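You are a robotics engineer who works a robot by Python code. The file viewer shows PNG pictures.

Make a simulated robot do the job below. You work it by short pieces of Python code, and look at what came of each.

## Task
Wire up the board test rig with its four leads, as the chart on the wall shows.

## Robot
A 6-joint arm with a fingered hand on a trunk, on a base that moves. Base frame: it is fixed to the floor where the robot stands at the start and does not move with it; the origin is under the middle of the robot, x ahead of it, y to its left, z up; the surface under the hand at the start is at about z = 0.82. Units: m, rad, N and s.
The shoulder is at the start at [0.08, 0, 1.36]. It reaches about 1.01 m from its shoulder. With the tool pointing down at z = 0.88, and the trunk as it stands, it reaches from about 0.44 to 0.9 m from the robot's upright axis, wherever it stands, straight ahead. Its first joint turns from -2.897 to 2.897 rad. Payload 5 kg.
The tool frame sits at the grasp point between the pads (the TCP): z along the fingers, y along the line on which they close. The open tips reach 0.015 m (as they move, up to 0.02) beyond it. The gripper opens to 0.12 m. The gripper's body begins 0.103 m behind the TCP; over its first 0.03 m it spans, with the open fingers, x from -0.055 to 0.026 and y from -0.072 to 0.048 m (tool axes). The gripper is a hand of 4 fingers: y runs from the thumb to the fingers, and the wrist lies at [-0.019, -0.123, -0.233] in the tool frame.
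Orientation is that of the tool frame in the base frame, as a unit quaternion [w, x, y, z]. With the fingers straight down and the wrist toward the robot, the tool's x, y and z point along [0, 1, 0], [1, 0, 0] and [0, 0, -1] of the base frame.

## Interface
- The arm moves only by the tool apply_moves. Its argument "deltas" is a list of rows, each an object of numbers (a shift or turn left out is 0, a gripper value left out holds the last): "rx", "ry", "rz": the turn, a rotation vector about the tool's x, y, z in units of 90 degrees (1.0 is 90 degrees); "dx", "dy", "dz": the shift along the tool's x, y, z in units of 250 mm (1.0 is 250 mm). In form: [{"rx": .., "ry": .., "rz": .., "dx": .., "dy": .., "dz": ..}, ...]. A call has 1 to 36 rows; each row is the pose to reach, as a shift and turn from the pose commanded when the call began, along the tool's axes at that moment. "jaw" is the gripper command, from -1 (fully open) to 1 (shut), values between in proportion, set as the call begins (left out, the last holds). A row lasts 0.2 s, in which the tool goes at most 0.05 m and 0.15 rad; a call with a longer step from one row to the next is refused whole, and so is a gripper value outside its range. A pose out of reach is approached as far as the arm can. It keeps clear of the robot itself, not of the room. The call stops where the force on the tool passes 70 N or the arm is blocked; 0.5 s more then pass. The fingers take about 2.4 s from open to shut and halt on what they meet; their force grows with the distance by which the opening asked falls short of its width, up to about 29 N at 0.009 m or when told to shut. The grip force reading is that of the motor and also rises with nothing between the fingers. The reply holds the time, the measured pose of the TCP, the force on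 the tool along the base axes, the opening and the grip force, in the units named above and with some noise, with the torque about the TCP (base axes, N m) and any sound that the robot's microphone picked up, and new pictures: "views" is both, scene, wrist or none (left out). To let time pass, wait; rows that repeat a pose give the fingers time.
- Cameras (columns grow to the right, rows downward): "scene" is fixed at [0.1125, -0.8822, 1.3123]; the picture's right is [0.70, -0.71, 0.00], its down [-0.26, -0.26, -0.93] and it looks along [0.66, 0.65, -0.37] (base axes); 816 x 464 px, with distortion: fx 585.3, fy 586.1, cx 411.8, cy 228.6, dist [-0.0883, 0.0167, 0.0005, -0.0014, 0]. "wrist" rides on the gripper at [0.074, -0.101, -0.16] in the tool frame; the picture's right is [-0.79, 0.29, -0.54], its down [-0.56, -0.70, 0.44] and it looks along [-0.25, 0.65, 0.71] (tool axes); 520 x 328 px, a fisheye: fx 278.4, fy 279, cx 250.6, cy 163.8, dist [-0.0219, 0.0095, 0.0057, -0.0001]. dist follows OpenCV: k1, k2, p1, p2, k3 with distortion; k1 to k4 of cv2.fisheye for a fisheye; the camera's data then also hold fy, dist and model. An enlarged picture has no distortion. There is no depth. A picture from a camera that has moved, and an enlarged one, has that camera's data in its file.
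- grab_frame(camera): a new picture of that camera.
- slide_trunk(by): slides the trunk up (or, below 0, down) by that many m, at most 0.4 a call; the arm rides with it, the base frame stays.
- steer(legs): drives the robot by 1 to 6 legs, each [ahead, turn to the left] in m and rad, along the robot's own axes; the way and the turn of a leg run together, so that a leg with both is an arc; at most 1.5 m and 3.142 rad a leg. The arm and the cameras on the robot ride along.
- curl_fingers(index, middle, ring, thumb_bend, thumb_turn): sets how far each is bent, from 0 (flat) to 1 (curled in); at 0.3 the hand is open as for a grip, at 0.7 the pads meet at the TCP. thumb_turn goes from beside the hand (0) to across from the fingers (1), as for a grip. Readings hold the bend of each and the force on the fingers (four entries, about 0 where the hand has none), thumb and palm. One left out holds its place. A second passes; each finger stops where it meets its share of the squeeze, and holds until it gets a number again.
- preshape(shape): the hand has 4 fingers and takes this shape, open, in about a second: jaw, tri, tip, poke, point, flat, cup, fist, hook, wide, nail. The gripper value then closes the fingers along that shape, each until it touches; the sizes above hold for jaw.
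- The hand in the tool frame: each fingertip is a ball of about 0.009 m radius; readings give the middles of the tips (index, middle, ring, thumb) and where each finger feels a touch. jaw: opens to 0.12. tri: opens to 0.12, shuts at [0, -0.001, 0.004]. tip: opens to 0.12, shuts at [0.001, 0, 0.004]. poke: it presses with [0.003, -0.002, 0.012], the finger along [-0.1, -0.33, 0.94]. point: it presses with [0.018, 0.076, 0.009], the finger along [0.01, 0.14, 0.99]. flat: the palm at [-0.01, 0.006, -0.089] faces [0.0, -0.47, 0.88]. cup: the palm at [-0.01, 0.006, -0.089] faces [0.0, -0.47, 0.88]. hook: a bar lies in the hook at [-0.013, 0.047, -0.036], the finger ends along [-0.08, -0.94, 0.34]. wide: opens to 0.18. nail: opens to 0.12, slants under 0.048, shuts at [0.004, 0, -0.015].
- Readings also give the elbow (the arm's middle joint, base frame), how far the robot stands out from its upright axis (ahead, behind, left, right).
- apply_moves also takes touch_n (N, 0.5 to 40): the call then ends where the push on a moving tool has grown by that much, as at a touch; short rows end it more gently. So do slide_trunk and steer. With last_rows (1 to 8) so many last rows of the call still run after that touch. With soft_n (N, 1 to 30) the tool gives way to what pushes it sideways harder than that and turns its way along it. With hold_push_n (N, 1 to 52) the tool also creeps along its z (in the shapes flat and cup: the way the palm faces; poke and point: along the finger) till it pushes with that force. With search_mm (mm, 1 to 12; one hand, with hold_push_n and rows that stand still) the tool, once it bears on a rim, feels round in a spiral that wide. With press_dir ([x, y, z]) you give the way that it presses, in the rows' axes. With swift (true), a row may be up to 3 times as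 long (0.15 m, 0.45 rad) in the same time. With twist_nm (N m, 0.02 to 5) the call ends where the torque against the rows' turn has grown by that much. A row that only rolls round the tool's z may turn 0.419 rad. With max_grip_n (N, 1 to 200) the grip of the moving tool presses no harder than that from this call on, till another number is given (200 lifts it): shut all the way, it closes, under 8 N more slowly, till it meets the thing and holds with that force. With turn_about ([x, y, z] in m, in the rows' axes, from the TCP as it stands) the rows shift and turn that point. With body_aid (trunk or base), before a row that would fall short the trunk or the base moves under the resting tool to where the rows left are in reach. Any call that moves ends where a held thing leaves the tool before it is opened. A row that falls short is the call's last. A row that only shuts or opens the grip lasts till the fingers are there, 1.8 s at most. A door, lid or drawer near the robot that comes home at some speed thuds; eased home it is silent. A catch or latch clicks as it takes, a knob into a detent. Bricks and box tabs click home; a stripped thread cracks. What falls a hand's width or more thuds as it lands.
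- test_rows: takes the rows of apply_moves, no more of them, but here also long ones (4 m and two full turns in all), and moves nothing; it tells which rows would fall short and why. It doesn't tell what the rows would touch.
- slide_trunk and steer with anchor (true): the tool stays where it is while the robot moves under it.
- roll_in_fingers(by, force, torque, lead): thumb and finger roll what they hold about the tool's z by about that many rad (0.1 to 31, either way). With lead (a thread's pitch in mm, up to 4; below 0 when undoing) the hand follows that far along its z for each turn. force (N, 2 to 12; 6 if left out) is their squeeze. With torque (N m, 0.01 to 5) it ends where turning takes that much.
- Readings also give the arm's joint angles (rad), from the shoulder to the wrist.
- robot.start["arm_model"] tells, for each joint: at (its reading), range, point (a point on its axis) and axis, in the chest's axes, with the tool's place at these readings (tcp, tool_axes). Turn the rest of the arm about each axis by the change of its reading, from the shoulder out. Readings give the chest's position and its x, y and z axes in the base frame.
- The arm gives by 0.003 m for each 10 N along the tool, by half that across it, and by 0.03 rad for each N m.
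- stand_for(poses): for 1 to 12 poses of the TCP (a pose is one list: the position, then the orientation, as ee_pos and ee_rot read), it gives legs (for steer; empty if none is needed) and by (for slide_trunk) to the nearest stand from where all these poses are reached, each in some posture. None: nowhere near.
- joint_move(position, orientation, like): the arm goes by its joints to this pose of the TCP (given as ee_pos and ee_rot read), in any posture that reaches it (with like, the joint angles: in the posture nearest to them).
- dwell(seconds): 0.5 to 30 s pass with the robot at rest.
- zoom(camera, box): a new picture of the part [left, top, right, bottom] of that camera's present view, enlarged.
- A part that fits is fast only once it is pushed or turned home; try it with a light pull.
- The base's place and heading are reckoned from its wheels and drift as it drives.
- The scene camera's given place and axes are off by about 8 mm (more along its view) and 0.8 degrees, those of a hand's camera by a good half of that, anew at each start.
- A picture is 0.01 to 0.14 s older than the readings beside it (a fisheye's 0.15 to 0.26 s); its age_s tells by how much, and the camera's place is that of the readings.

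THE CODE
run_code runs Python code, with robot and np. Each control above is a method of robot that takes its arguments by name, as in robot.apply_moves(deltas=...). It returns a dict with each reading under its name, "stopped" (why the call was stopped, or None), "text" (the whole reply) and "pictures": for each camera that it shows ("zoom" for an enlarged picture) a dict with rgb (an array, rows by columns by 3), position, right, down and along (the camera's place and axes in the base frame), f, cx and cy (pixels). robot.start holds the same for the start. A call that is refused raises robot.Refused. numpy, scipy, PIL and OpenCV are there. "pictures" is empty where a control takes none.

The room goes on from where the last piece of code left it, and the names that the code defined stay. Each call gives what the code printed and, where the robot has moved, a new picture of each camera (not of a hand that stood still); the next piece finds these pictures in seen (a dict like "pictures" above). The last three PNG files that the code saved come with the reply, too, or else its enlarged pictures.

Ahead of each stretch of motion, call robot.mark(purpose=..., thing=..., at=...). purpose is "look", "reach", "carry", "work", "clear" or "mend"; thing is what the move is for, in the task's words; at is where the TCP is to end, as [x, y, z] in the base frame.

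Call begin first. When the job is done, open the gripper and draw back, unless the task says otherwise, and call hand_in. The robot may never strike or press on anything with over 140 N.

Request:
begin()

```text
The code runs in /workdir/runs/start0.
clock: 0.0
ee_pos: [0.6006, -0.3872, 1.166]
ee_rot: [0.0, 0.707, 0.707, -0.001]
contact_force: [0.0, -0.2, -0.7]
moment: [0.0, 0.0, 0.02]
opening: 0.1196
grip_force: 0.2
shape: jaw
bend: [0.3, 0.3, 0.3, 0.3, 0.97]
finger forces: [0.1, 0.0, 0.0, 0.0, 0.0, 0.1]
fingertips: [[0.0078, 0.0684, 0.0033], [-0.0143, 0.0694, 0.005], [-0.036, 0.0693, 0.0002], [-0.0005, -0.0684, 0.0019]]
joint angles: [0.796, 0.909, 0.0, 1.632, 0.494, -2.005, -0.461]
elbow: [0.3215, -0.2455, 1.1397]
trunk travel left (down, up): [-0.639, 0.201]
robot x, y, heading: [0.0004, 0.002, 0.001]
stands out: [0.693, 0.296, 0.338, 0.46]
chest position: [-0.0003, -0.0008, 1.3598]
chest axes: [[1.0, 0.0, -0.0001], [0.0, 1.0, 0.0002], [0.0001, -0.0002, 1.0]]
at 0 s; pictures: scene, wrist
```

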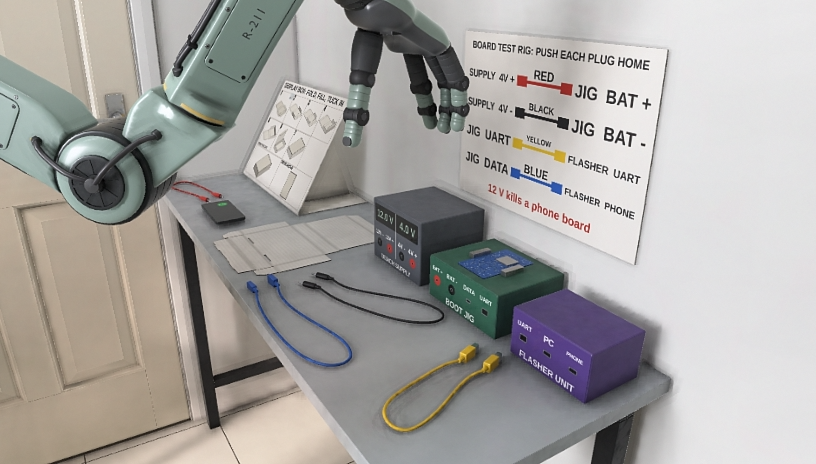

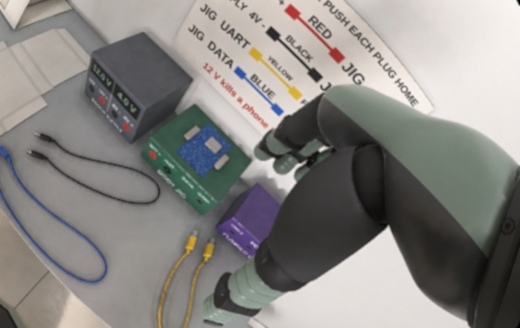

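```python
import json
from PIL import Image
print(robot.start.keys())
print({k:v for k,v in robot.start.items() if k not in('pictures','text')})
for c,p in robot.start['pictures'].items():
    print(c,{k:v for k,v in p.items() if k!='rgb'})
def Z(cam,box,name=None):
    r=robot.zoom(camera=cam,box=box)
    p=r['pictures']['zoom']
    if name: Image.fromarray(p['rgb']).save(name+'.png')
    return p
z1=Z('scene',[365,175,565,345],'z1')
print({k:v for k,v in z1.items() if k!='rgb'}, z1['rgb'].shape)
z2=Z('scene',[440,280,660,410],'z2')
z3=Z('scene',[150,150,350,310],'z3')
```

```text
dict_keys(['stopped', 'text', 'clock', 'ee_pos', 'ee_rot', 'contact_force', 'moment', 'opening', 'grip_force', 'shape', 'bend', 'finger forces', 'fingertips', 'joint angles', 'elbow', 'trunk travel left (down, up)', 'robot x, y, heading', 'stands out', 'chest position', 'chest axes', 'pictures', 'arm_model'])
{'stopped': None, 'clock': 0.0, 'ee_pos': [0.6006, -0.3872, 1.166], 'ee_rot': [0.0, 0.707, 0.707, -0.001], 'contact_force': [0.0, -0.2, -0.7], 'moment': [0.0, 0.0, 0.02], 'opening': 0.1196, 'grip_force': 0.2, 'shape': 'jaw', 'bend': [0.3, 0.3, 0.3, 0.3, 0.97], 'finger forces': [0.1, 0.0, 0.0, 0.0, 0.0, 0.1], 'fingertips': [[0.0078, 0.0684, 0.0033], [-0.0143, 0.0694, 0.005], [-0.036, 0.0693, 0.0002], [-0.0005, -0.0684, 0.0019]], 'joint angles': [0.796, 0.909, 0.0, 1.632, 0.494, -2.005, -0.461], 'elbow': [0.3215, -0.2455, 1.1397], 'trunk travel left (down, up)': [-0.639, 0.201], 'robot x, y, heading': [0.0004, 0.002, 0.001], 'stands out': [0.693, 0.296, 0.338, 0.46], 'chest position': [-0.0003, -0.0008, 1.3598], 'chest axes': [[1.0, 0.0, -0.0001], [0.0, 1.0, 0.0002], [0.0001, -0.0002, 1.0]], 'arm_model': {'at': [0.79587, 0.90897, 0.0, 1.63206, 0.49375, -2.00521, -0.46112], 'range': [[-2.86234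, 2.86234], [-1.15192, 2.16421], [0.0, 0.0], [0.03491, 2.56563], [-2.86234, 2.86234], [-2.00713, 2.00713], [-3.00197, 3.00197]], 'point': [[0.0799, 0.0002, 0.1051], [0.0799, 0.0002, 0.0001], [0.1473, -0.0686, -0.075], [0.3213, -0.2463, -0.2195], [0.3866, -0.313, -0.1516], [0.478, -0.4062, 0.0391], [0.5201, -0.4063, -0.0168]], 'axis': [[0.0001, -0.0002, -1.0], [-0.7144, -0.6997, 0.0], [0.0, 0.0, 0.0], [-0.7144, -0.6997, 0.0], [0.3953, -0.4035, 0.8252], [-0.3555, -0.8955, -0.2676], [0.6019, -0.0003, -0.7985]], 'slides': [False, False, False, False, False, False, False], 'tcp': [0.6009, -0.3869, -0.1939], 'tool_axes': [[0.0003, 1.0, -0.0002], [1.0, -0.0003, 0.0002], [0.0002, -0.0002, -1.0]]}}
scene {'position': array([ 0.1125, -0.8822,  1.3123]), 'right': array([ 0.7023, -0.7118,  0.    ]), 'down': array([-0.2605, -0.257 , -0.9306]), 'along': array([ 0.6625,  0.6536, -0.3659]), 'f': 585.3, 'cx': 411.8, 'cy': 228.6, 'fy': 586.1, 'dist': array([-0.0883,  0.0167,  0.0005, -0.0014,  0.    ]), 'model': 'radial', 'age_s': 0.071}
wrist {'position': array([ 0.4992, -0.3138,  1.3261]), 'right': array([ 0.2887, -0.7902,  0.5407]), 'down': array([-0.7006, -0.5592, -0.4432]), 'along': array([ 0.6524, -0.2509, -0.715 ]), 'f': 278.4, 'cx': 250.6, 'cy': 163.8, 'fy': 279.0, 'dist': array([-0.0219,  0.0095,  0.0057, -0.0001]), 'model': 'fisheye', 'age_s': 0.198}
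{'position': array([ 0.1125, -0.8822,  1.3123]), 'right': array([ 0.7023, -0.7118,  0.    ]), 'down': array([-0.2605, -0.257 , -0.9306]), 'along': array([ 0.6625,  0.6536, -0.3659]), 'f': 1567.9, 'cx': 263.4, 'cy': 144.4, 'age_s': 0.071} (459, 816, 3)
at 0 s; pictures: z1.png, z2.png, z3.png
```

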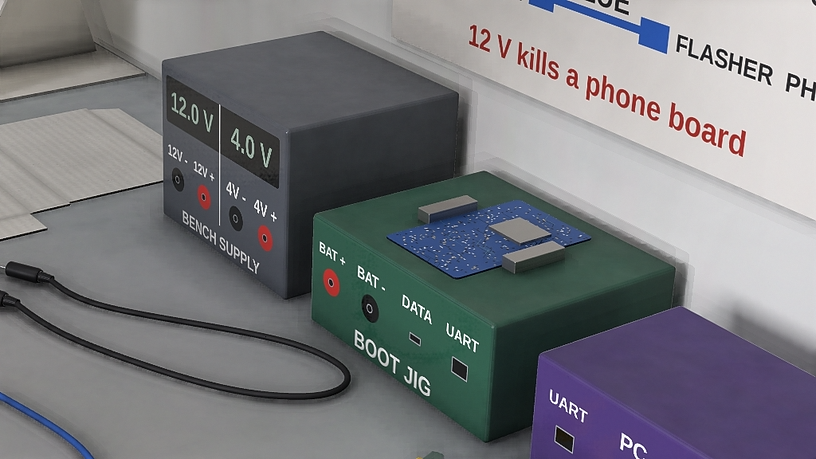

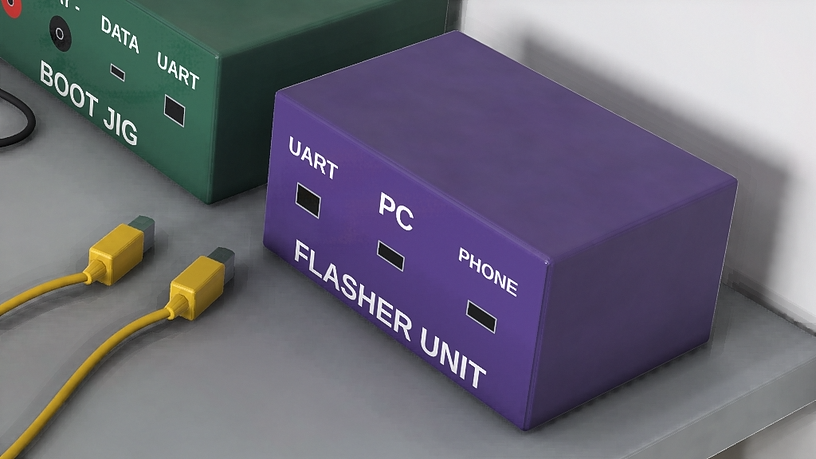

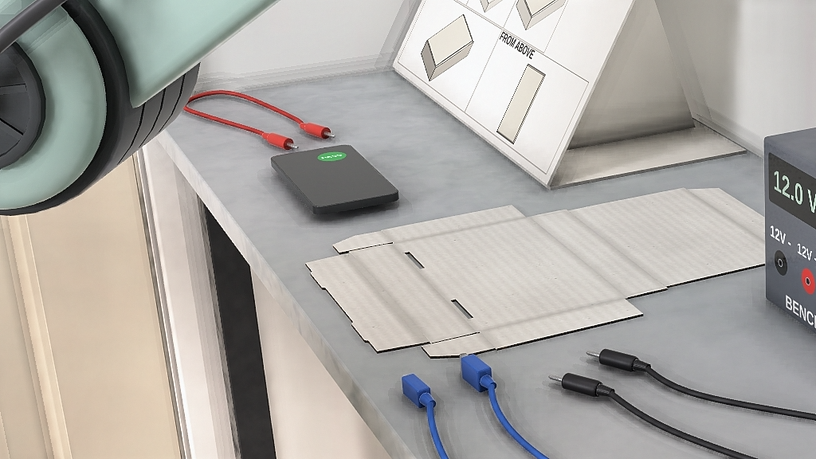

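```python
z4=Z('scene',[450,20,680,260],'z4')
z5=Z('scene',[230,255,350,310],'z5')
z6=Z('scene',[440,330,520,385],'z6')
```

```text
at 0 s; pictures: z4.png, z5.png, z6.png
```

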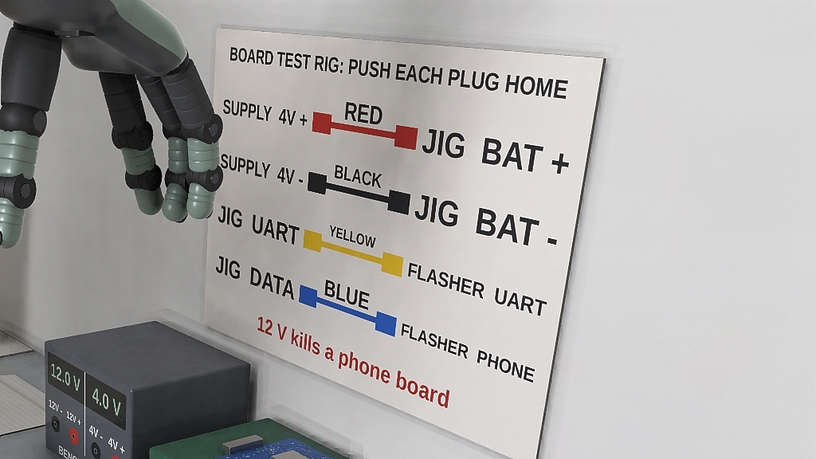

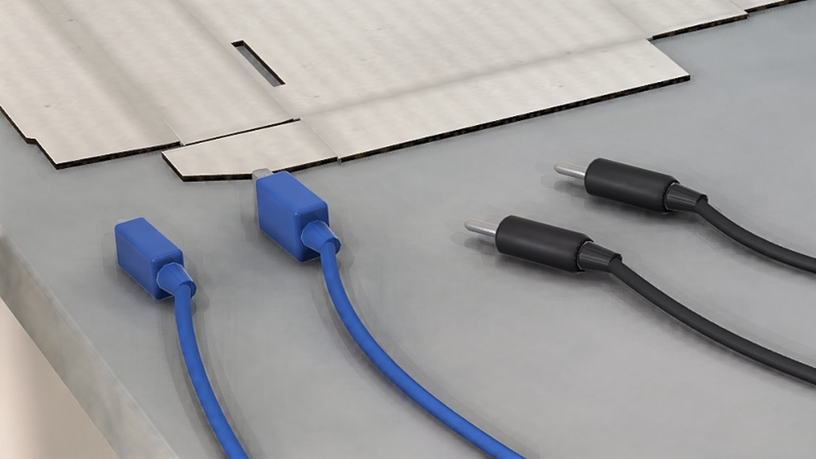

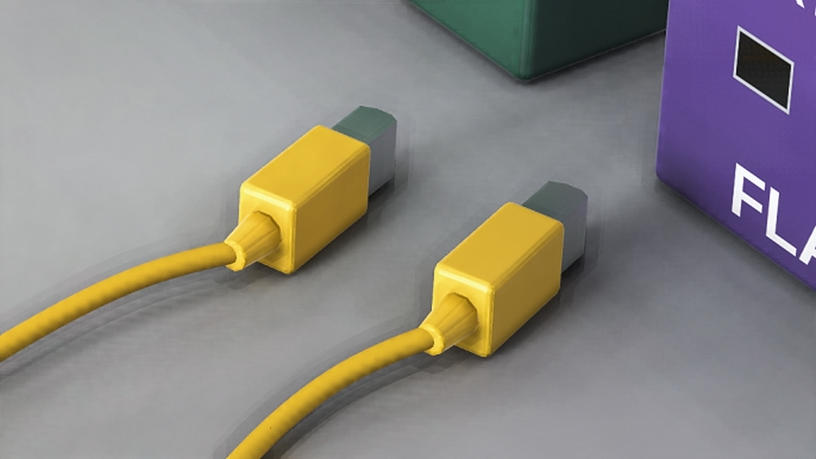

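```python
z7=Z('scene',[420,260,510,335],'z7')
z8=Z('scene',[365,215,435,280],'z8')
z9=Z('scene',[160,170,250,220],'z9')
```

```text
at 0 s; pictures: z7.png, z8.png, z9.png
```

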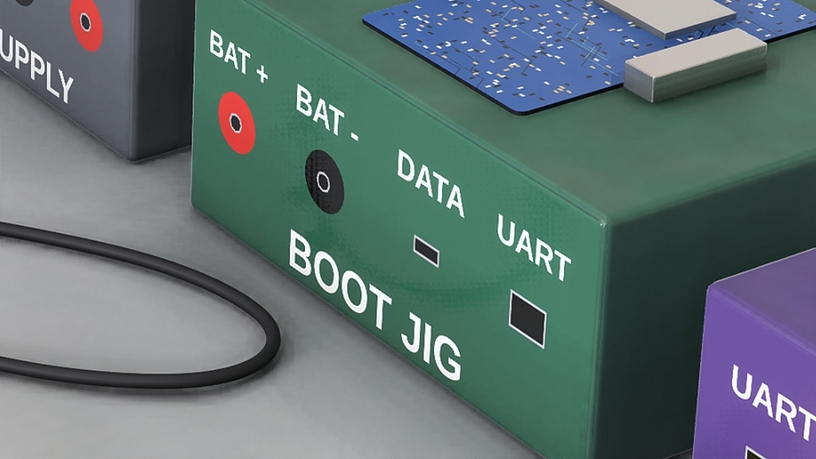

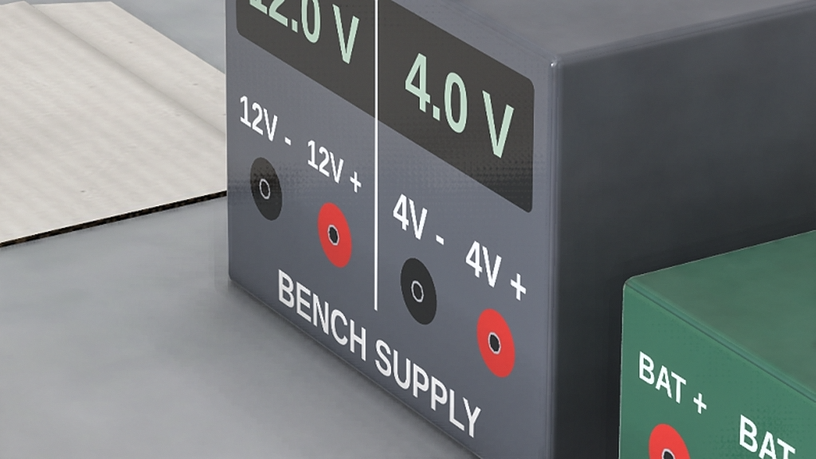

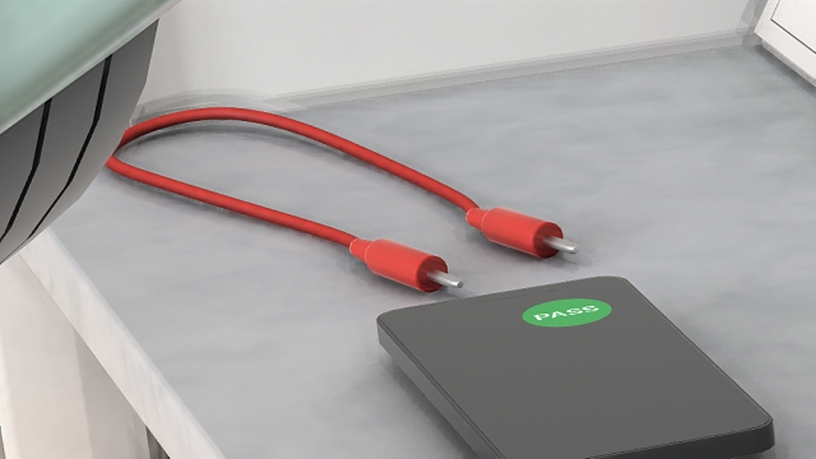

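```python
import cv2
from scipy.spatial.transform import Rotation as Rot
np.set_printoptions(precision=4,suppress=True,linewidth=150)
def ray(p,u,v):
    fy=p.get('fy',p['f'])
    if 'dist' in p and p.get('model')=='fisheye':
        K=np.array([[p['f'],0,p['cx']],[0,fy,p['cy']],[0,0,1]])
        x,y=cv2.fisheye.undistortPoints(np.array([[[u,v]]],float),K,np.array(p['dist'],float))[0,0]
    elif 'dist' in p:
        K=np.array([[p['f'],0,p['cx']],[0,fy,p['cy']],[0,0,1]])
        x,y=cv2.undistortPoints(np.array([[[u,v]]],float),K,np.array(p['dist'],float))[0,0]
    else:
        x=(u-p['cx'])/p['f'];y=(v-p['cy'])/fy
    d=x*np.array(p['right'])+y*np.array(p['down'])+np.array(p['along'])
    return np.array(p['position'],float),d/np.linalg.norm(d)
def onz(p,u,v,z):
    o,d=ray(p,u,v);return o+d*(z-o[2])/d[2]
def onplane(p,u,v,p0,n):
    o,d=ray(p,u,v);return o+d*np.dot(np.array(p0)-o,n)/np.dot(d,n)
def proj(p,X):
    X=np.array(X,float)-p['position']
    c=np.array([X@p['right'],X@p['down'],X@p['along']])
    fy=p.get('fy',p['f'])
    K=np.array([[p['f'],0,p['cx']],[0,fy,p['cy']],[0,0,1]])
    if p.get('model')=='fisheye':
        return cv2.fisheye.projectPoints(c.reshape(1,1,3),np.zeros(3),np.zeros(3),K,np.array(p['dist'],float))[0][0,0]
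    if 'dist' in p:
        return cv2.projectPoints(c.reshape(1,3),np.zeros(3),np.zeros(3),K,np.array(p['dist'],float))[0][0,0]
    return np.array([p['cx']+p['f']*c[0]/c[2],p['cy']+fy*c[1]/c[2]])
def tri(*obs):
    A=np.zeros((3,3));b=np.zeros(3);R=[]
    for p,u,v in obs:
        o,d=ray(p,u,v);M=np.eye(3)-np.outer(d,d);A+=M;b+=M@o;R.append((o,M))
    X=np.linalg.solve(A,b)
    return X,[round(float(np.linalg.norm(M@(X-o))),4) for o,M in R]
S=robot.start['pictures']['scene'];W0=robot.start['pictures']['wrist']
for n,a in dict(sup_bl=(z1,164,214),sup_br=(z1,286,298),jig_bl=(z1,312,318),jig_br=(z1,488,442),fl_bl=(z2,264,245),fl_br=(z2,526,431),fl_back=(z2,710,340),
   tabcorner=(S,671,378),tabfront=(S,355,463),tabfront2=(S,165,200)).items():
    print(n,onz(*a,0.82))
for n,a in dict(blueL=(z5,148,258),blueR=(z5,292,215),blk1=(z5,541,243),blk2=(z5,629,186),y1=(z6,305,198),y2=(z6,498,278),r1=(z9,405,265),r2=(z9,520,232)).items():
    print(n,onz(*a,0.827))
w1=Z('wrist',[70,60,230,220],'w1')
w2=Z('wrist',[160,170,300,290],'w2')
w3=Z('wrist',[0,110,110,200],'w3')
```

```text
sup_bl [ 0.8456 -0.0513  0.82  ]
sup_br [ 0.8095 -0.2164  0.82  ]
jig_bl [ 0.8006 -0.2491  0.82  ]
jig_br [ 0.7601 -0.4259  0.82  ]
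fl_bl [ 0.7497 -0.4627  0.82  ]
fl_br [ 0.7161 -0.6077  0.82  ]
fl_back [ 0.8204 -0.6322  0.82  ]
tabcorner [ 0.8511 -0.6693  0.82  ]
tabfront [ 0.4356 -0.4721  0.82  ]
tabfront2 [0.69   0.6125 0.82  ]
blueL [ 0.5809 -0.0106  0.827 ]
blueR [ 0.6225 -0.0159  0.827 ]
blk1 [ 0.6605 -0.0786  0.827 ]
blk2 [ 0.6987 -0.0674  0.827 ]
y1 [ 0.6906 -0.4276  0.827 ]
y2 [ 0.6951 -0.4673  0.827 ]
r1 [0.7599 0.5236 0.827 ]
r2 [0.7993 0.5283 0.827 ]
at 0 s; pictures: w1.png, w2.png, w3.png
```

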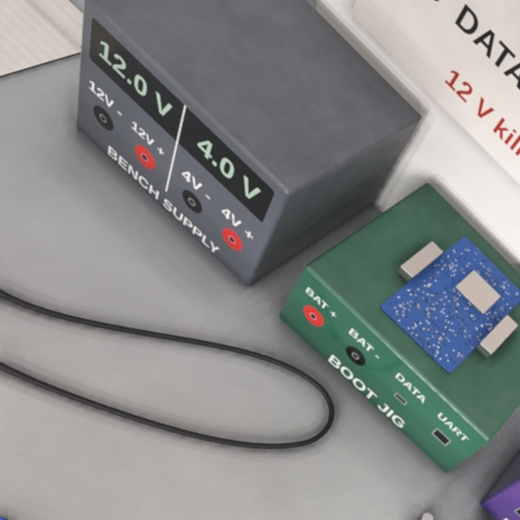

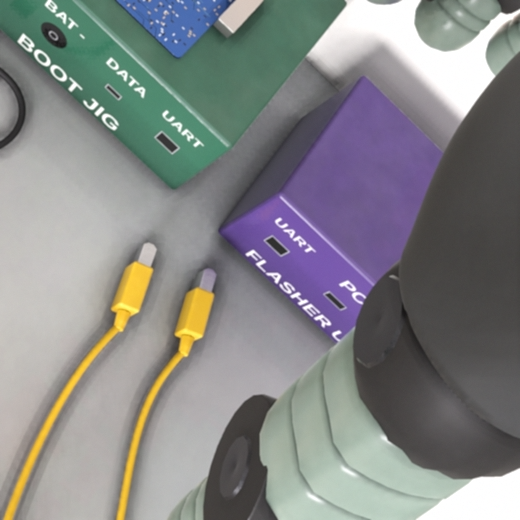

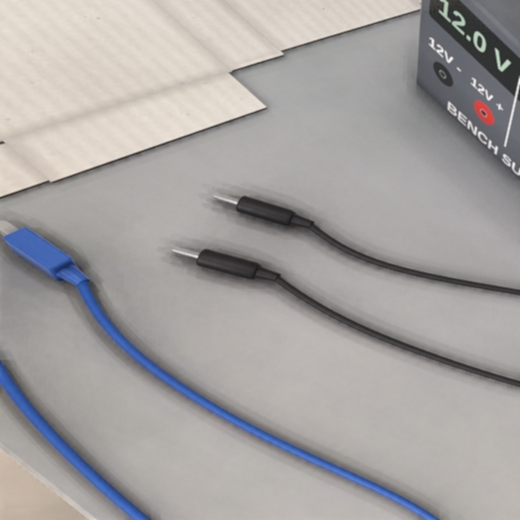

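```python
pts=dict(
 s12m=((z8,265,188),(w1,103,118)), s12p=((z8,333,234),(w1,145,157)), s4m=((z8,417,291),(w1,192,201)), s4p=((z8,494,343),(w1,232,239)),
 batp=((z7,235,122),(w1,313,316)), batm=((z7,323,181),(w1,355,355)), data=((z7,426,251),(w1,401,398)), juart=((z7,528,318),(w1,442,437)),
 juart2=((z7,528,318),(w2,167,142)), fuart=((z2,308,200),(w2,276,245)), fpc=((z2,390,255),(w2,335,301)),
 sup_br=((z1,286,298),(w1,249,284)), jig_br=((z2,208,204),(w2,175,188)), fl_bl=((z2,264,245),(w2,220,232)),
 blk1tip=((z5,466,225),(w3,172,250)), blk2tip=((z5,556,168),(w3,213,197)),
 y1boot=((z6,233,255),(w2,119,327)),y2boot=((z6,430,338),(w2,184,352)),
 cardc=((z5,689,77),(w3,267,107)))
T={}
for n,o in pts.items():
    T[n],e=tri(*o);print(n,T[n],e)
print(robot.start['text'])
print([m for m in dir(robot) if not m.startswith('_')])
```

```text
s12m [ 0.8292 -0.0906  0.8668] [0.0034, 0.0034]
s12p [ 0.8211 -0.1273  0.8666] [0.0037, 0.0037]
s4m [ 0.8122 -0.1691  0.8658] [0.0038, 0.0038]
s4p [ 0.804  -0.2058  0.8654] [0.0038, 0.0038]
batp [ 0.7868 -0.282   0.8651] [0.0037, 0.0037]
batm [ 0.7785 -0.322   0.8642] [0.0039, 0.0039]
data [ 0.7686 -0.3668  0.8639] [0.0041, 0.0041]
juart [ 0.7592 -0.4077  0.864 ] [0.0041, 0.0041]
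juart2 [ 0.7597 -0.4072  0.8634] [0.0039, 0.0039]
fuart [ 0.7413 -0.4919  0.8621] [0.004, 0.004]
fpc [ 0.7304 -0.5386  0.8622] [0.0041, 0.0041]
sup_br [ 0.8024 -0.2283  0.8289] [0.0042, 0.0042]
jig_br [ 0.7565 -0.4315  0.8268] [0.0046, 0.0046]
fl_bl [ 0.7475 -0.4685  0.8266] [0.0046, 0.0046]
blk1tip [ 0.6479 -0.0699  0.8343] [0.0042, 0.0042]
blk2tip [ 0.6854 -0.0587  0.8347] [0.0038, 0.0038]
y1boot [ 0.6671 -0.436   0.8328] [0.0047, 0.0047]
y2boot [ 0.6725 -0.4751  0.8325] [0.0048, 0.0048]
cardc [ 0.7556 -0.0283  0.8302] [0.004, 0.004]
clock: 0.0
ee_pos: [0.6006, -0.3872, 1.166]
ee_rot: [0.0, 0.707, 0.707, -0.001]
contact_force: [0.0, -0.2, -0.7]
moment: [0.0, 0.0, 0.02]
opening: 0.1196
grip_force: 0.2
shape: jaw
bend: [0.3, 0.3, 0.3, 0.3, 0.97]
finger forces: [0.1, 0.0, 0.0, 0.0, 0.0, 0.1]
fingertips: [[0.0078, 0.0684, 0.0033], [-0.0143, 0.0694, 0.005], [-0.036, 0.0693, 0.0002], [-0.0005, -0.0684, 0.0019]]
joint angles: [0.796, 0.909, 0.0, 1.632, 0.494, -2.005, -0.461]
elbow: [0.3215, -0.2455, 1.1397]
trunk travel left (down, up): [-0.639, 0.201]
robot x, y, heading: [0.0004, 0.002, 0.001]
stands out: [0.693, 0.296, 0.338, 0.46]
chest position: [-0.0003, -0.0008, 1.3598]
chest axes: [[1.0, 0.0, -0.0001], [0.0, 1.0, 0.0002], [0.0001, -0.0002, 1.0]]
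['Refused', 'start']
at 0 s; pictures: none, as the robot has not moved
```

```python
z10=Z('scene',[240,268,290,298],'z10')
w4=Z('wrist',[0,135,45,180],'w4')
z11=Z('scene',[510,325,590,385],'z11')
print({k:v for k,v in z10.items() if k!='rgb'});print({k:v for k,v in w4.items() if k!='rgb'})
```

```text
{'position': array([ 0.1125, -0.8822,  1.3123]), 'right': array([ 0.7023, -0.7118,  0.    ]), 'down': array([-0.2605, -0.257 , -0.9306]), 'along': array([ 0.6625,  0.6536, -0.3659]), 'f': 8549.8, 'cx': 2564.6, 'cy': -568.8, 'age_s': 0.071}
{'position': array([ 0.4992, -0.3138,  1.3261]), 'right': array([ 0.2887, -0.7902,  0.5407]), 'down': array([-0.7006, -0.5592, -0.4432]), 'along': array([ 0.6524, -0.2509, -0.715 ]), 'f': 1421.2, 'cx': 1829.8, 'cy': 305.9, 'age_s': 0.198}
at 0 s; pictures: z10.png, w4.png, z11.png
```

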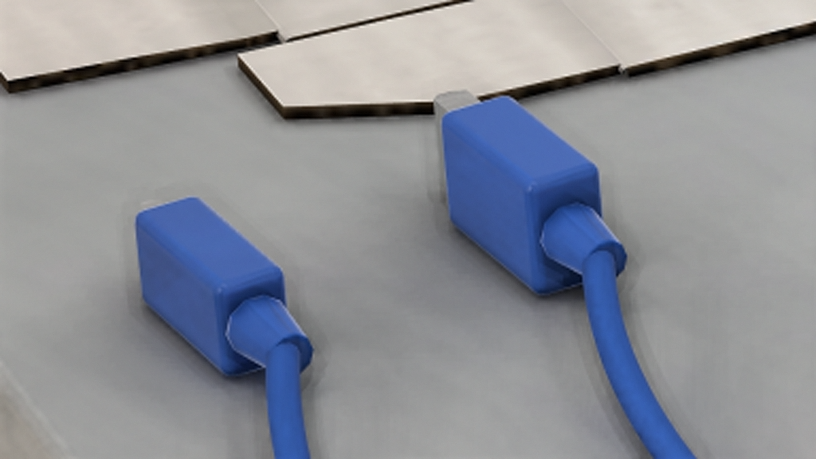

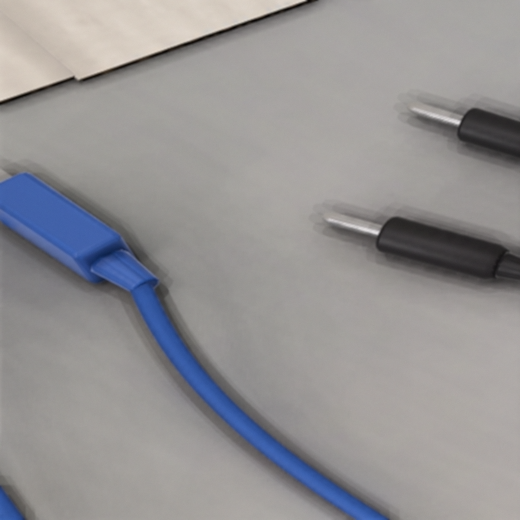

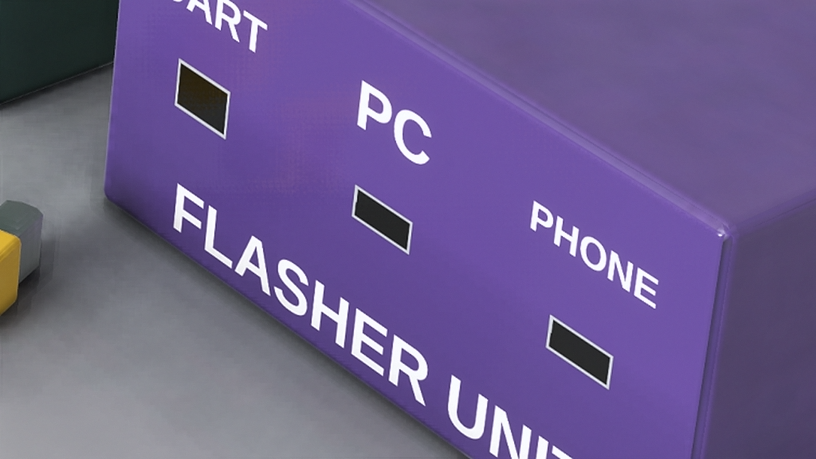

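```python
AM=robot.start['arm_model']
q0=np.array(AM['at']);PTS=np.array(AM['point']);AXS=np.array(AM['axis']);RNG=np.array(AM['range'])
TA=np.array(AM['tool_axes']).T;TP=np.array(AM['tcp'])
def fk(q,full=False):
    R=np.eye(3);p=np.zeros(3);J=[]
    for i in range(7):
        if i==2: J.append(R@PTS[i]+p);continue
        J.append(R@PTS[i]+p)
        Ri=Rot.from_rotvec(AXS[i]/np.linalg.norm(AXS[i])*(q[i]-q0[i])).as_matrix()
        p=p+R@(PTS[i]-Ri@PTS[i]);R=R@Ri
    return (R@TP+p,R@TA,J) if full else (R@TP+p,R@TA)
from scipy.optimize import least_squares
IDX=[0,1,3,4,5,6]
def ik(P,R,base,qi):
    # base=(x,y,heading,chest z)
    Rb=Rot.from_euler('z',base[2]).as_matrix();Pc=Rb.T@(np.array(P)-[base[0],base[1],base[3]]);Rc=Rb.T@R
    def f(x):
        q=np.zeros(7);q[IDX]=x;p,r=fk(q)
        return np.r_[p-Pc,0.3*Rot.from_matrix(r@Rc.T).as_rotvec()]
    s=least_squares(f,np.clip(np.array(qi)[IDX],RNG[IDX,0]+1e-4,RNG[IDX,1]-1e-4),bounds=(RNG[IDX,0],RNG[IDX,1]))
    q=np.zeros(7);q[IDX]=s.x
    return q,np.linalg.norm(s.fun)
def toolR(yaw,beta=0,roll=0):
    # plug axis heading yaw (deg); hand leaning back by beta; roll about plug axis
    a=np.array([np.cos(np.radians(yaw)),np.sin(np.radians(yaw)),0]);dn=np.array([0,0,-1.]);b=np.radians(beta)
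    x=a*np.cos(b)-dn*np.sin(b);z=dn*np.cos(b)+a*np.sin(b);y=np.cross(z,x)
    return Rot.from_rotvec(a*np.radians(roll)).as_matrix()@np.c_[x,y,z]
YN=-12.9
nv=np.array([np.cos(np.radians(YN)),np.sin(np.radians(YN)),0]);tv=np.array([-nv[1],nv[0],0]);up=np.array([0,0,1.])
rig=lambda X:np.array([X@nv,X@tv,X[2]])
unrig=lambda n,t,z:n*nv+t*tv+z*up
for k in T: print(k,rig(T[k]))
def dims(p,top,bot,z0=0.82):
    # top: corners of top face (rear-near, rear-far, front-near); bot: pixel under the first
    B=onz(p,*bot,z0);o,d=ray(p,*top[0]);s=np.linalg.norm((B-o)[:2])/np.linalg.norm(d[:2]);h=(o+s*d)[2]
    C=[onz(p,*c,h) for c in top]
    a=C[2]-C[0]
    return 'h %.4f w %.4f l %.4f yaw %.1f'%(h-z0,np.linalg.norm(C[1]-C[0]),np.linalg.norm(a),np.degrees(np.arctan2(a[1],a[0])))
print('y2',dims(z6,[(494,288),(433,264),(565,221)],(489,360)))
print('y1',dims(z6,[(296,206),(239,184),(372,145)],(292,276)))
print('bR',dims(z10,[(529,186),(599,164),(441,112)],(539,299)))
print('bL',dims(z10,[(215,288),(283,268),(134,213)],(226,379)))
f0=onz(z2,526,431,0.82)
def sock(p,cs,p0):
    C=np.array([rig(onplane(p,*c,p0,nv)) for c in cs]);return C.mean(0),C[0,1]-C[1,1],C[0,2]-C[3,2]
print('fuart',sock(z11,[(180,59),(230,91),(226,138),(176,104)],f0))
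print('phone',sock(z11,[(551,315),(613,355),(609,389),(547,347)],f0))
print('data',sock(z7,[(414,234),(439,251),(438,268),(413,251)],f0))
for n,(u,v) in dict(signL=(243,174),signR=(297,215),signback=(370,201),wallcorner=(243,172),tabL=(165,197)).items(): print(n,rig(onz(S,u,v,0.82)))
print('signtop',rig(onplane(S,346,100,onz(S,297,215,0.82),tv)))
print('doorfoot',rig(onz(S,100,455,0.0)),rig(onz(S,190,422,0.0)))
for n,(u,v) in dict(a=(377,320),b=(625,280),c=(775,425)).items(): print('pass',rig(onz(z9,u,v,0.83)))
for n,(u,v,z) in dict(r1tip=(462,285,0.827),r1boot=(352,245,0.827),r2tip=(577,248,0.827),r2boot=(470,213,0.827),apex=(135,135,0.822)).items(): print(n,onz(z9,u,v,z),rig(onz(z9,u,v,z)))
```

```text
s12m [0.8285 0.0968 0.8668]
s12p [0.8288 0.0592 0.8666]
s4m [0.8295 0.0165 0.8658]
s4p [ 0.8297 -0.0211  0.8654]
batp [ 0.8298 -0.0992  0.8651]
batm [ 0.8308 -0.1401  0.8642]
data [ 0.8311 -0.1859  0.8639]
juart [ 0.8311 -0.2279  0.864 ]
juart2 [ 0.8314 -0.2273  0.8634]
fuart [ 0.8324 -0.314   0.8621]
fpc [ 0.8322 -0.3619  0.8622]
sup_br [ 0.8332 -0.0434  0.8289]
jig_br [ 0.8338 -0.2517  0.8268]
fl_bl [ 0.8332 -0.2898  0.8266]
blk1tip [0.6471 0.0765 0.8343]
blk2tip [0.6812 0.0958 0.8347]
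y1boot [ 0.7476 -0.2761  0.8328]
y2boot [ 0.7616 -0.313   0.8325]
cardc [0.7428 0.1411 0.8302]
y2 h 0.0147 w 0.0120 l 0.0251 yaw 8.0
y1 h 0.0146 w 0.0117 l 0.0247 yaw 6.1
bR h 0.0157 w 0.0096 l 0.0262 yaw 81.6
bL h 0.0125 w 0.0088 l 0.0254 yaw 81.5
fuart (array([ 0.8337, -0.3086,  0.8562]), np.float64(0.014024590087586053), np.float64(0.01022889445769537))
phone (array([ 0.8337, -0.4053,  0.8555]), np.float64(0.01441151009109104), np.float64(0.0067788971441866686))
data (array([ 0.8337, -0.1771,  0.8567]), np.float64(0.0108454496631675), np.float64(0.005193581057681862))
signL [0.7898 0.8796 0.82  ]
signR [0.7908 0.4492 0.82  ]
signback [0.9928 0.4461 0.82  ]
wallcorner [0.7966 0.9015 0.82  ]
tabL [0.5409 0.778  0.82  ]
signtop [0.9361 0.4492 1.0866]
doorfoot [0.2282 0.8673 0.    ] [0.5145 0.8819 0.    ]
pass [0.6024 0.6243 0.83  ]
pass [0.6726 0.6219 0.83  ]
pass [0.6715 0.4777 0.83  ]
r1tip [0.7628 0.4943 0.827 ] [0.6332 0.6521 0.827 ]
r1boot [0.7577 0.5527 0.827 ] [0.6152 0.7079 0.827 ]
r2tip [0.8038 0.5019 0.827 ] [0.6714 0.6687 0.827 ]
r2boot [0.7978 0.5564 0.827 ] [0.6534 0.7205 0.827 ]
apex [0.7684 0.7248 0.822 ] [0.5872 0.8781 0.822 ]
at 0 s; pictures: none, as the robot has not moved
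```

```python
def best_ik(P,R,base,seeds=None):
    Rb=Rot.from_euler('z',base[2]).as_matrix()
    w=Rb.T@(np.array(P)+R@[-0.019,-0.123,-0.233]-[base[0],base[1],base[3]])
    j1=-np.arctan2(w[1],w[0]-0.08);out=[]
    for s in (seeds or [(0,-1.5,0),(0,-1.5,2),(0,-1.5,-2)]):
        q,e=ik(P,R,base,[j1,0.7,0,1.0,*s]);out.append((e,q))
    e,q=min(out,key=lambda t:t[0]);return q,e
be=25
poses=dict(red1=(unrig(0.623,0.683,0.83),toolR(-85,be)),red1hi=(unrig(0.623,0.6,1.25),toolR(-70,be)),
 s4p=(unrig(0.81,-0.02,0.86),toolR(YN,be)),juart=(unrig(0.81,-0.228,0.86),toolR(YN,be)),phone=(unrig(0.81,-0.41,0.86),toolR(YN,be)),
 blk=(np.array([0.66,-0.08,0.83]),toolR(108,be)),blue=(np.array([0.58,-0.01,0.83]),toolR(81,be)),yel=(np.array([0.695,-0.467,0.83]),toolR(8,be)))
for bn,bt in [(0,0),(0.12,0.25),(0.12,0.35)]:
  for cz in (1.2,1.36,1.5):
    b=unrig(bn,bt,0);hd=0 if bn==0 else np.arctan2(b[1],b[0])
    print(bn,bt,cz)
    for k,(P,R) in poses.items():
        q,e=best_ik(P,R,(b[0],b[1],hd,cz));print('   ',k,q.round(2),round(e,3))
```

```text
0 0 1.2
    red1 [-0.69  1.35  0.    0.21  0.05 -1.84 -2.45] 0.222
    red1hi [-0.7   1.86  0.    0.03 -0.29 -2.01 -2.87] 0.218
    s4p [ 0.09  0.75  0.    1.33 -0.71 -1.71  1.62] 0.0
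    juart [ 0.42  0.77  0.    1.3  -0.55 -1.52  1.39] 0.0
    phone [ 0.69  0.94  0.    0.94 -0.42 -1.25  1.26] 0.0
    blk [ 0.43  0.55  0.    1.62  0.74 -1.8  -0.28] 0.0
    blue [ 0.28  0.2   0.    2.2   0.43 -1.73  0.24] 0.0
    yel [ 0.64  0.68  0.    1.38 -0.2  -1.32  0.91] 0.0
0 0 1.36
    red1 [-0.69  1.18  0.    0.21  0.05 -1.62 -2.47] 0.247
    red1hi [-0.7   1.69  0.    0.03 -0.23 -2.01 -2.8 ] 0.172
    s4p [ 0.09  0.66  0.    1.03 -0.71 -1.4   1.87] 0.0
    juart [ 0.42  0.68  0.    0.99 -0.6  -1.19  1.61] 0.0
    phone [ 0.69  1.    0.    0.36 -0.59 -0.78  1.56] 0.0
    blk [ 0.43  0.44  0.    1.32  0.72 -1.49 -0.55] 0.0
    blue [ 0.28  0.01  0.    1.91  0.44 -1.29  0.04] 0.0
    yel [ 0.64  0.6   0.    1.05 -0.24 -0.92  1.01] 0.0
0 0 1.5
    red1 [-0.69  1.04  0.    0.21  0.06 -1.41 -2.49] 0.285
    red1hi [-0.69  1.5   0.    0.11 -0.19 -2.01 -2.78] 0.156
    s4p [ 0.09  0.86  0.    0.21 -0.9  -0.95  2.35] 0.008
    juart [ 0.43  0.86  0.    0.21 -0.89 -0.72  2.1 ] 0.013
    phone [ 0.7   0.9   0.    0.21 -0.79 -0.52  1.82] 0.061
    blk [ 0.43  0.51  0.    0.78  0.8  -1.15 -0.88] 0.0
    blue [ 0.28  0.    0.    1.51  0.54 -0.93 -0.18] 0.0
    yel [ 0.64  0.81  0.    0.21 -0.62 -0.33  1.45] 0.012
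0.12 0.25 1.2
    red1 [ 0.37  1.33  0.    0.03 -0.07 -2.01 -2.57] 0.039
    red1hi [ 0.45  1.85  0.    0.03 -0.55 -2.01  3.  ] 0.253
    s4p [ 1.51  0.66  0.    1.51 -0.45 -1.54  1.2 ] 0.0
    juart [ 1.79  0.95  0.    0.94 -0.29 -1.18  1.06] 0.0
    phone [ 1.97  1.28  0.    0.21 -0.25 -0.66  1.01] 0.066
    blk [ 1.86  0.72  0.    1.29  0.85 -2.01 -0.74] 0.009
    blue [ 1.95  0.33  0.    2.    0.85 -2.   -0.25] 0.0
    yel [ 1.98  1.13  0.    0.47  0.15 -0.85  0.44] 0.0
0.12 0.25 1.36
    red1 [ 0.37  1.07  0.    0.21 -0.06 -1.93 -2.58] 0.05
    red1hi [ 0.44  1.6   0.    0.03 -0.38 -2.01 -3.  ] 0.199
    s4p [ 1.51  0.54  0.    1.24 -0.48 -1.18  1.38] 0.0
    juart [ 1.79  1.01  0.    0.33 -0.44 -0.67  1.3 ] 0.0
    phone [ 1.97  1.09  0.    0.21 -0.34 -0.47  1.13] 0.108
    blk [ 1.86  0.66  0.    0.94  0.75 -1.74 -1.05] 0.0
    blue [ 1.95  0.17  0.    1.71  0.76 -1.69 -0.58] 0.0
    yel [ 1.97  1.04  0.    0.21  0.19 -0.45  0.39] 0.041
0.12 0.25 1.5
    red1 [ 0.38  0.92  0.    0.21 -0.06 -1.67 -2.59] 0.099
    red1hi [ 0.43  1.42  0.    0.03 -0.32 -2.01 -2.91] 0.132
    s4p [ 1.51  0.61  0.    0.7  -0.65 -0.79  1.68] 0.0
    juart [ 1.8   0.9   0.    0.21 -0.66 -0.41  1.56] 0.062
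    phone [ 1.97  0.95  0.    0.21 -0.49 -0.33  1.28] 0.167
    blk [ 1.85  0.83  0.    0.21  0.77 -1.28 -1.44] 0.02
    blue [ 1.95  0.17  0.    1.3   0.77 -1.39 -0.86] 0.0
    yel [ 1.96  0.88  0.    0.21  0.16 -0.27  0.41] 0.107
0.12 0.35 1.2
    red1 [ 0.62  1.29  0.    0.03 -0.16 -2.01 -2.68] 0.062
    red1hi [ 0.5   1.12  0.    1.84 -2.24 -2.01  1.06] 0.229
    s4p [ 1.77  0.79  0.    1.26 -0.36 -1.37  1.13] 0.0
    juart [ 2.01  1.29  0.    0.21 -0.29 -0.75  1.09] 0.021
    phone [ 2.15  1.28  0.    0.21 -0.22 -0.56  0.97] 0.142
    blk [ 2.08  0.98  0.    0.79  0.78 -1.93 -1.  ] 0.0
    blue [ 2.19  0.51  0.    1.7   0.85 -1.99 -0.42] 0.0
    yel [ 2.16  1.25  0.    0.21  0.2  -0.62  0.35] 0.068
0.12 0.35 1.36
    red1 [ 0.61  1.03  0.    0.21 -0.15 -1.97 -2.69] 0.01
    red1hi [ 0.73  1.6   0.    0.03 -0.52 -2.01  3.  ] 0.224
    s4p [ 1.77  0.71  0.    0.94 -0.43 -1.    1.3 ] 0.0
    juart [ 2.01  1.08  0.    0.21 -0.4  -0.52  1.22] 0.063
    phone [ 2.15  1.11  0.    0.21 -0.31 -0.41  1.06] 0.183
    blk [ 2.08  1.04  0.    0.21  0.71 -1.51 -1.36] 0.016
    blue [ 2.19  0.38  0.    1.41  0.77 -1.7  -0.73] 0.0
    yel [ 2.15  1.06  0.    0.21  0.21 -0.41  0.33] 0.114
0.12 0.35 1.5
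    red1 [ 0.61  0.88  0.    0.21 -0.14 -1.7  -2.68] 0.062
    red1hi [ 0.69  1.39  0.    0.03 -0.41 -2.01 -3.  ] 0.162
    s4p [ 1.78  0.87  0.    0.21 -0.78 -0.5   1.77] 0.02
    juart [ 2.01  0.93  0.    0.21 -0.56 -0.36  1.4 ] 0.124
    phone [ 2.15  0.98  0.    0.21 -0.44 -0.31  1.19] 0.24
    blk [ 2.07  0.88  0.    0.21  0.72 -1.27 -1.48] 0.069
    blue [ 2.19  0.43  0.    0.91  0.78 -1.38 -1.04] 0.0
    yel [ 2.14  0.92  0.    0.21  0.19 -0.26  0.34] 0.176
at 0 s; pictures: none, as the robot has not moved
```

```python
import time,datetime
def projN(p,X):
    X=X-p['position'];c=np.c_[X@p['right'],X@p['down'],X@p['along']]
    fy=p.get('fy',p['f']);K=np.array([[p['f'],0,p['cx']],[0,fy,p['cy']],[0,0,1]])
    if p.get('model')=='fisheye':
        return cv2.fisheye.projectPoints(c.reshape(-1,1,3),np.zeros(3),np.zeros(3),K,np.array(p['dist'],float))[0][:,0]
    if 'dist' in p:
        return cv2.projectPoints(c,np.zeros(3),np.zeros(3),K,np.array(p['dist'],float))[0][:,0]
    return np.c_[p['cx']+p['f']*c[:,0]/c[:,2],p['cy']+fy*c[:,1]/c[:,2]]
def topview(p,n0,n1,t0,t1,z=0.822,s=1000,name='top',g=0.05):
    ns=np.arange(n1,n0,-1/s);ts=np.arange(t1,t0,-1/s);TT,NN=np.meshgrid(ts,ns)
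    X=NN.reshape(-1,1)*nv+TT.reshape(-1,1)*tv+z*up
    uv=projN(p,X).reshape(*NN.shape,2).astype(np.float32)
    im=cv2.remap(p['rgb'],uv[...,0],uv[...,1],cv2.INTER_CUBIC).copy()
    for n in np.arange(np.ceil(n0/g)*g,n1,g):
        y=int((n1-n)*s);cv2.line(im,(0,y),(12,y),(255,255,0));cv2.putText(im,'%.2f'%n,(12,y+4),0,0.4,(255,255,0))
    for t in np.arange(np.ceil(t0/g)*g,t1,g):
        x=int((t1-t)*s);cv2.line(im,(x,0),(x,12),(255,255,0));cv2.putText(im,'%.2f'%t,(x-15,24),0,0.35,(255,255,0))
    Image.fromarray(im).save(name+'.png')
zz=Z('scene',[225,240,535,445])
topview(zz,0.5,0.87,-0.48,0.2,s=1400)
for be in (15,25):
 for bn,bt in [(0.1,0.35),(0.1,0.4),(0.12,0.45),(0.14,0.4)]:
  for cz in (1.36,1.44,1.52):
    b=unrig(bn,bt,0);hd=np.arctan2(b[1],b[0])
    q,e=best_ik(unrig(0.623,0.683,0.83),toolR(-85,be),(b[0],b[1],hd,cz),[(0,-1.5,-2)])
    q2,e2=best_ik(unrig(0.623,0.683,0.90),toolR(-85,be),(b[0],b[1],hd,cz),[(0,-1.5,-2)])
    print(be,bn,bt,cz,q.round(2),round(e,3),round(e2,3))
```

```text
15 0.1 0.35 1.36 [ 0.74  1.06  0.    0.21 -0.06 -1.93 -2.82] 0.01 0.007
15 0.1 0.35 1.44 [ 0.74  0.97  0.    0.21 -0.06 -1.78 -2.82] 0.037 0.014
15 0.1 0.35 1.52 [ 0.74  0.88  0.    0.21 -0.06 -1.63 -2.82] 0.069 0.041
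15 0.1 0.4 1.36 [ 0.84  0.99  0.    0.32 -0.11 -2.01 -2.88] 0.005 0.023
15 0.1 0.4 1.44 [ 0.84  0.95  0.    0.21 -0.1  -1.8  -2.87] 0.022 0.001
15 0.1 0.4 1.52 [ 0.84  0.86  0.    0.21 -0.1  -1.64 -2.87] 0.055 0.026
15 0.12 0.45 1.36 [ 0.87  0.99  0.    0.28 -0.14 -2.01 -2.93] 0.033 0.053
15 0.12 0.45 1.44 [ 0.87  0.81  0.    0.46 -0.14 -1.95 -2.93] 0.0 0.029
15 0.12 0.45 1.52 [ 0.87  0.84  0.    0.21 -0.13 -1.66 -2.91] 0.029 0.0
15 0.14 0.4 1.36 [ 0.71  1.    0.    0.26 -0.08 -2.01 -2.83] 0.033 0.052
15 0.14 0.4 1.44 [ 0.71  0.82  0.    0.44 -0.08 -1.94 -2.84] 0.0 0.029
15 0.14 0.4 1.52 [ 0.71  0.84  0.    0.21 -0.07 -1.67 -2.83] 0.03 0.0
25 0.1 0.35 1.36 [ 0.68  1.05  0.    0.21 -0.16 -1.95 -2.71] 0.023 0.004
25 0.1 0.35 1.44 [ 0.68  0.96  0.    0.21 -0.16 -1.8  -2.71] 0.05 0.026
25 0.1 0.35 1.52 [ 0.69  0.87  0.    0.21 -0.15 -1.65 -2.7 ] 0.082 0.054
25 0.1 0.4 1.36 [ 0.78  1.03  0.    0.21 -0.21 -1.96 -2.77] 0.005 0.014
25 0.1 0.4 1.44 [ 0.78  0.94  0.    0.21 -0.2  -1.81 -2.76] 0.034 0.008
25 0.1 0.4 1.52 [ 0.78  0.85  0.    0.21 -0.2  -1.65 -2.75] 0.066 0.037
25 0.12 0.45 1.36 [ 0.82  0.98  0.    0.25 -0.24 -2.01 -2.81] 0.024 0.044
25 0.12 0.45 1.44 [ 0.82  0.91  0.    0.21 -0.23 -1.83 -2.79] 0.006 0.02
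25 0.12 0.45 1.52 [ 0.82  0.82  0.    0.21 -0.23 -1.67 -2.78] 0.04 0.01
25 0.14 0.4 1.36 [ 0.65  1.08  0.    0.03 -0.17 -1.9  -2.7 ] 0.019 0.042
25 0.14 0.4 1.44 [ 0.65  0.91  0.    0.21 -0.17 -1.85 -2.71] 0.009 0.017
25 0.14 0.4 1.52 [ 0.65  0.83  0.    0.21 -0.17 -1.69 -2.71] 0.043 0.013
at 0 s; pictures: top.png
```

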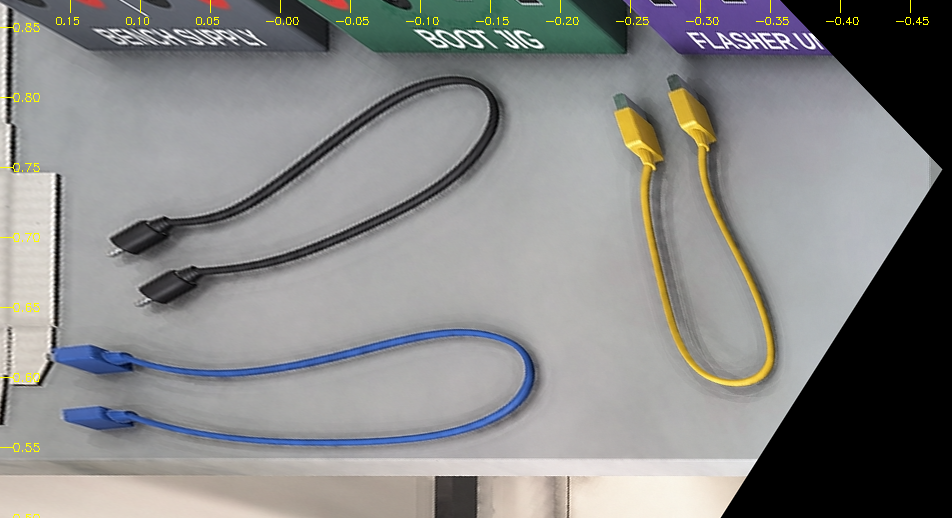

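```python
print('banana dia',np.linalg.norm(onz(z5,541,243,0.826)-z5['position'])/z5['f']*42, z5['f'])
for be in (10,15,20):
  for cz in (1.2,1.25,1.3):
    o=[]
    for z in (0.83,0.95,1.33):
        q,e=best_ik(unrig(0.623,0.683,z),toolR(95,be),(0,0,0,cz),[(0,-1.0,0)]);o+=[q.round(2),round(e,3)]
    print(be,cz,*o)
for cz in (1.2,1.25,1.3):
  for k,(P,R) in poses.items():
    if 'red' in k: continue
    q,e=best_ik(P,R,(0,0,0,cz));print(cz,k,q.round(2),round(e,3),fk(q,True)[2][3]+[0,0,cz])
```

```text
banana dia 0.01163845338395674 3930.9
10 1.2 [-0.68  1.11  0.    0.57 -0.26 -1.07  0.7 ] 0.0 [-0.68  1.2   0.    0.74 -0.23 -1.32  0.64] 0.0 [-0.68  1.93  0.    0.21 -0.22 -1.41  0.61] 0.042
10 1.25 [-0.68  1.17  0.    0.31 -0.29 -0.87  0.77] 0.0 [-0.68  1.15  0.    0.7  -0.24 -1.23  0.66] 0.0 [-0.68  1.87  0.    0.21 -0.23 -1.39  0.62] 0.027
10 1.3 [-0.68  1.15  0.    0.21 -0.34 -0.73  0.83] 0.012 [-0.68  1.12  0.    0.62 -0.25 -1.12  0.69] 0.0 [-0.68  1.81  0.    0.21 -0.23 -1.37  0.62] 0.013
15 1.2 [-0.66  1.05  0.    0.69 -0.17 -1.07  0.69] 0.0 [-0.66  1.15  0.    0.84 -0.16 -1.31  0.65] 0.0 [-0.66  1.93  0.    0.21 -0.15 -1.39  0.63] 0.033
15 1.25 [-0.66  1.06  0.    0.53 -0.19 -0.92  0.72] 0.0 [-0.66  1.09  0.    0.8  -0.16 -1.23  0.66] 0.0 [-0.66  1.87  0.    0.21 -0.16 -1.37  0.64] 0.018
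15 1.3 [-0.66  1.14  0.    0.21 -0.24 -0.68  0.8 ] 0.005 [-0.66  1.06  0.    0.73 -0.17 -1.12  0.68] 0.0 [-0.66  1.81  0.    0.21 -0.16 -1.34  0.64] 0.004
20 1.2 [-0.64  1.    0.    0.78 -0.09 -1.06  0.68] 0.0 [-0.64  1.1   0.    0.92 -0.08 -1.3   0.66] 0.0 [-0.64  1.93  0.    0.21 -0.08 -1.36  0.66] 0.024
20 1.25 [-0.64  0.99  0.    0.64 -0.1  -0.92  0.7 ] 0.0 [-0.64  1.05  0.    0.88 -0.09 -1.21  0.67] 0.0 [-0.64  1.87  0.    0.21 -0.08 -1.34  0.66] 0.008
20 1.3 [-0.64  1.07  0.    0.34 -0.13 -0.69  0.74] 0.0 [-0.64  1.01  0.    0.81 -0.09 -1.11  0.68] 0.0 [-0.64  1.68  0.    0.48 -0.08 -1.45  0.65] 0.0
1.2 s4p [ 0.09  0.75  0.    1.33 -0.71 -1.71  1.62] 0.0 [ 0.3855 -0.0269  0.9297]
1.2 juart [ 0.42  0.77  0.    1.3  -0.55 -1.52  1.39] 0.0 [ 0.3637 -0.1274  0.9347]
1.2 phone [ 0.69  0.94  0.    0.94 -0.42 -1.25  1.26] 0.0 [ 0.353  -0.2229  0.993 ]
1.2 blk [ 0.43  0.55  0.    1.62  0.74 -1.8  -0.28] 0.0 [ 0.3038 -0.1024  0.8736]
1.2 blue [ 0.28  0.2   0.    2.2   0.43 -1.73  0.24] 0.0 [ 0.1928 -0.0329  0.8084]
1.2 yel [ 0.64  0.68  0.    1.38 -0.2  -1.32  0.91] 0.0 [ 0.3083 -0.1708  0.9071]
1.25 s4p [ 0.09  0.71  0.    1.27 -0.7  -1.62  1.69] 0.0 [ 0.3727 -0.0257  0.9657]
1.25 juart [ 0.42  0.72  0.    1.23 -0.56 -1.43  1.45] 0.0 [ 0.3524 -0.1223  0.9709]
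1.25 phone [ 0.69  0.92  0.    0.85 -0.44 -1.14  1.31] 0.0 [ 0.3484 -0.2192  1.0332]
1.25 blk [ 0.43  0.5   0.    1.55  0.72 -1.71 -0.36] 0.0 [ 0.2883 -0.0953  0.9114]
1.25 blue [ 0.28  0.12  0.    2.13  0.42 -1.59  0.18] 0.0 [ 0.1629 -0.0242  0.8504]
1.25 yel [ 0.64  0.64  0.    1.31 -0.2  -1.21  0.94] 0.0 [ 0.2982 -0.1633  0.9454]
1.3 s4p [ 0.09  0.67  0.    1.18 -0.7  -1.53  1.77] 0.0 [ 0.3633 -0.0249  1.0063]
1.3 juart [ 0.42  0.69  0.    1.14 -0.57 -1.32  1.52] 0.0 [ 0.3444 -0.1187  1.0118]
1.3 phone [ 0.69  0.91  0.    0.71 -0.48 -1.02  1.38] 0.0 [ 0.3478 -0.2187  1.082 ]
1.3 blk [ 0.43  0.46  0.    1.46  0.72 -1.62 -0.45] 0.0 [ 0.2766 -0.0899  0.9531]
1.3 blue [ 0.28  0.06  0.    2.04  0.43 -1.45  0.11] 0.0 [ 0.1397 -0.0174  0.8959]
1.3 yel [ 0.64  0.61  0.    1.21 -0.22 -1.08  0.96] 0.0 [ 0.2915 -0.1582  0.988 ]
at 0 s; pictures: none, as the robot has not moved
```

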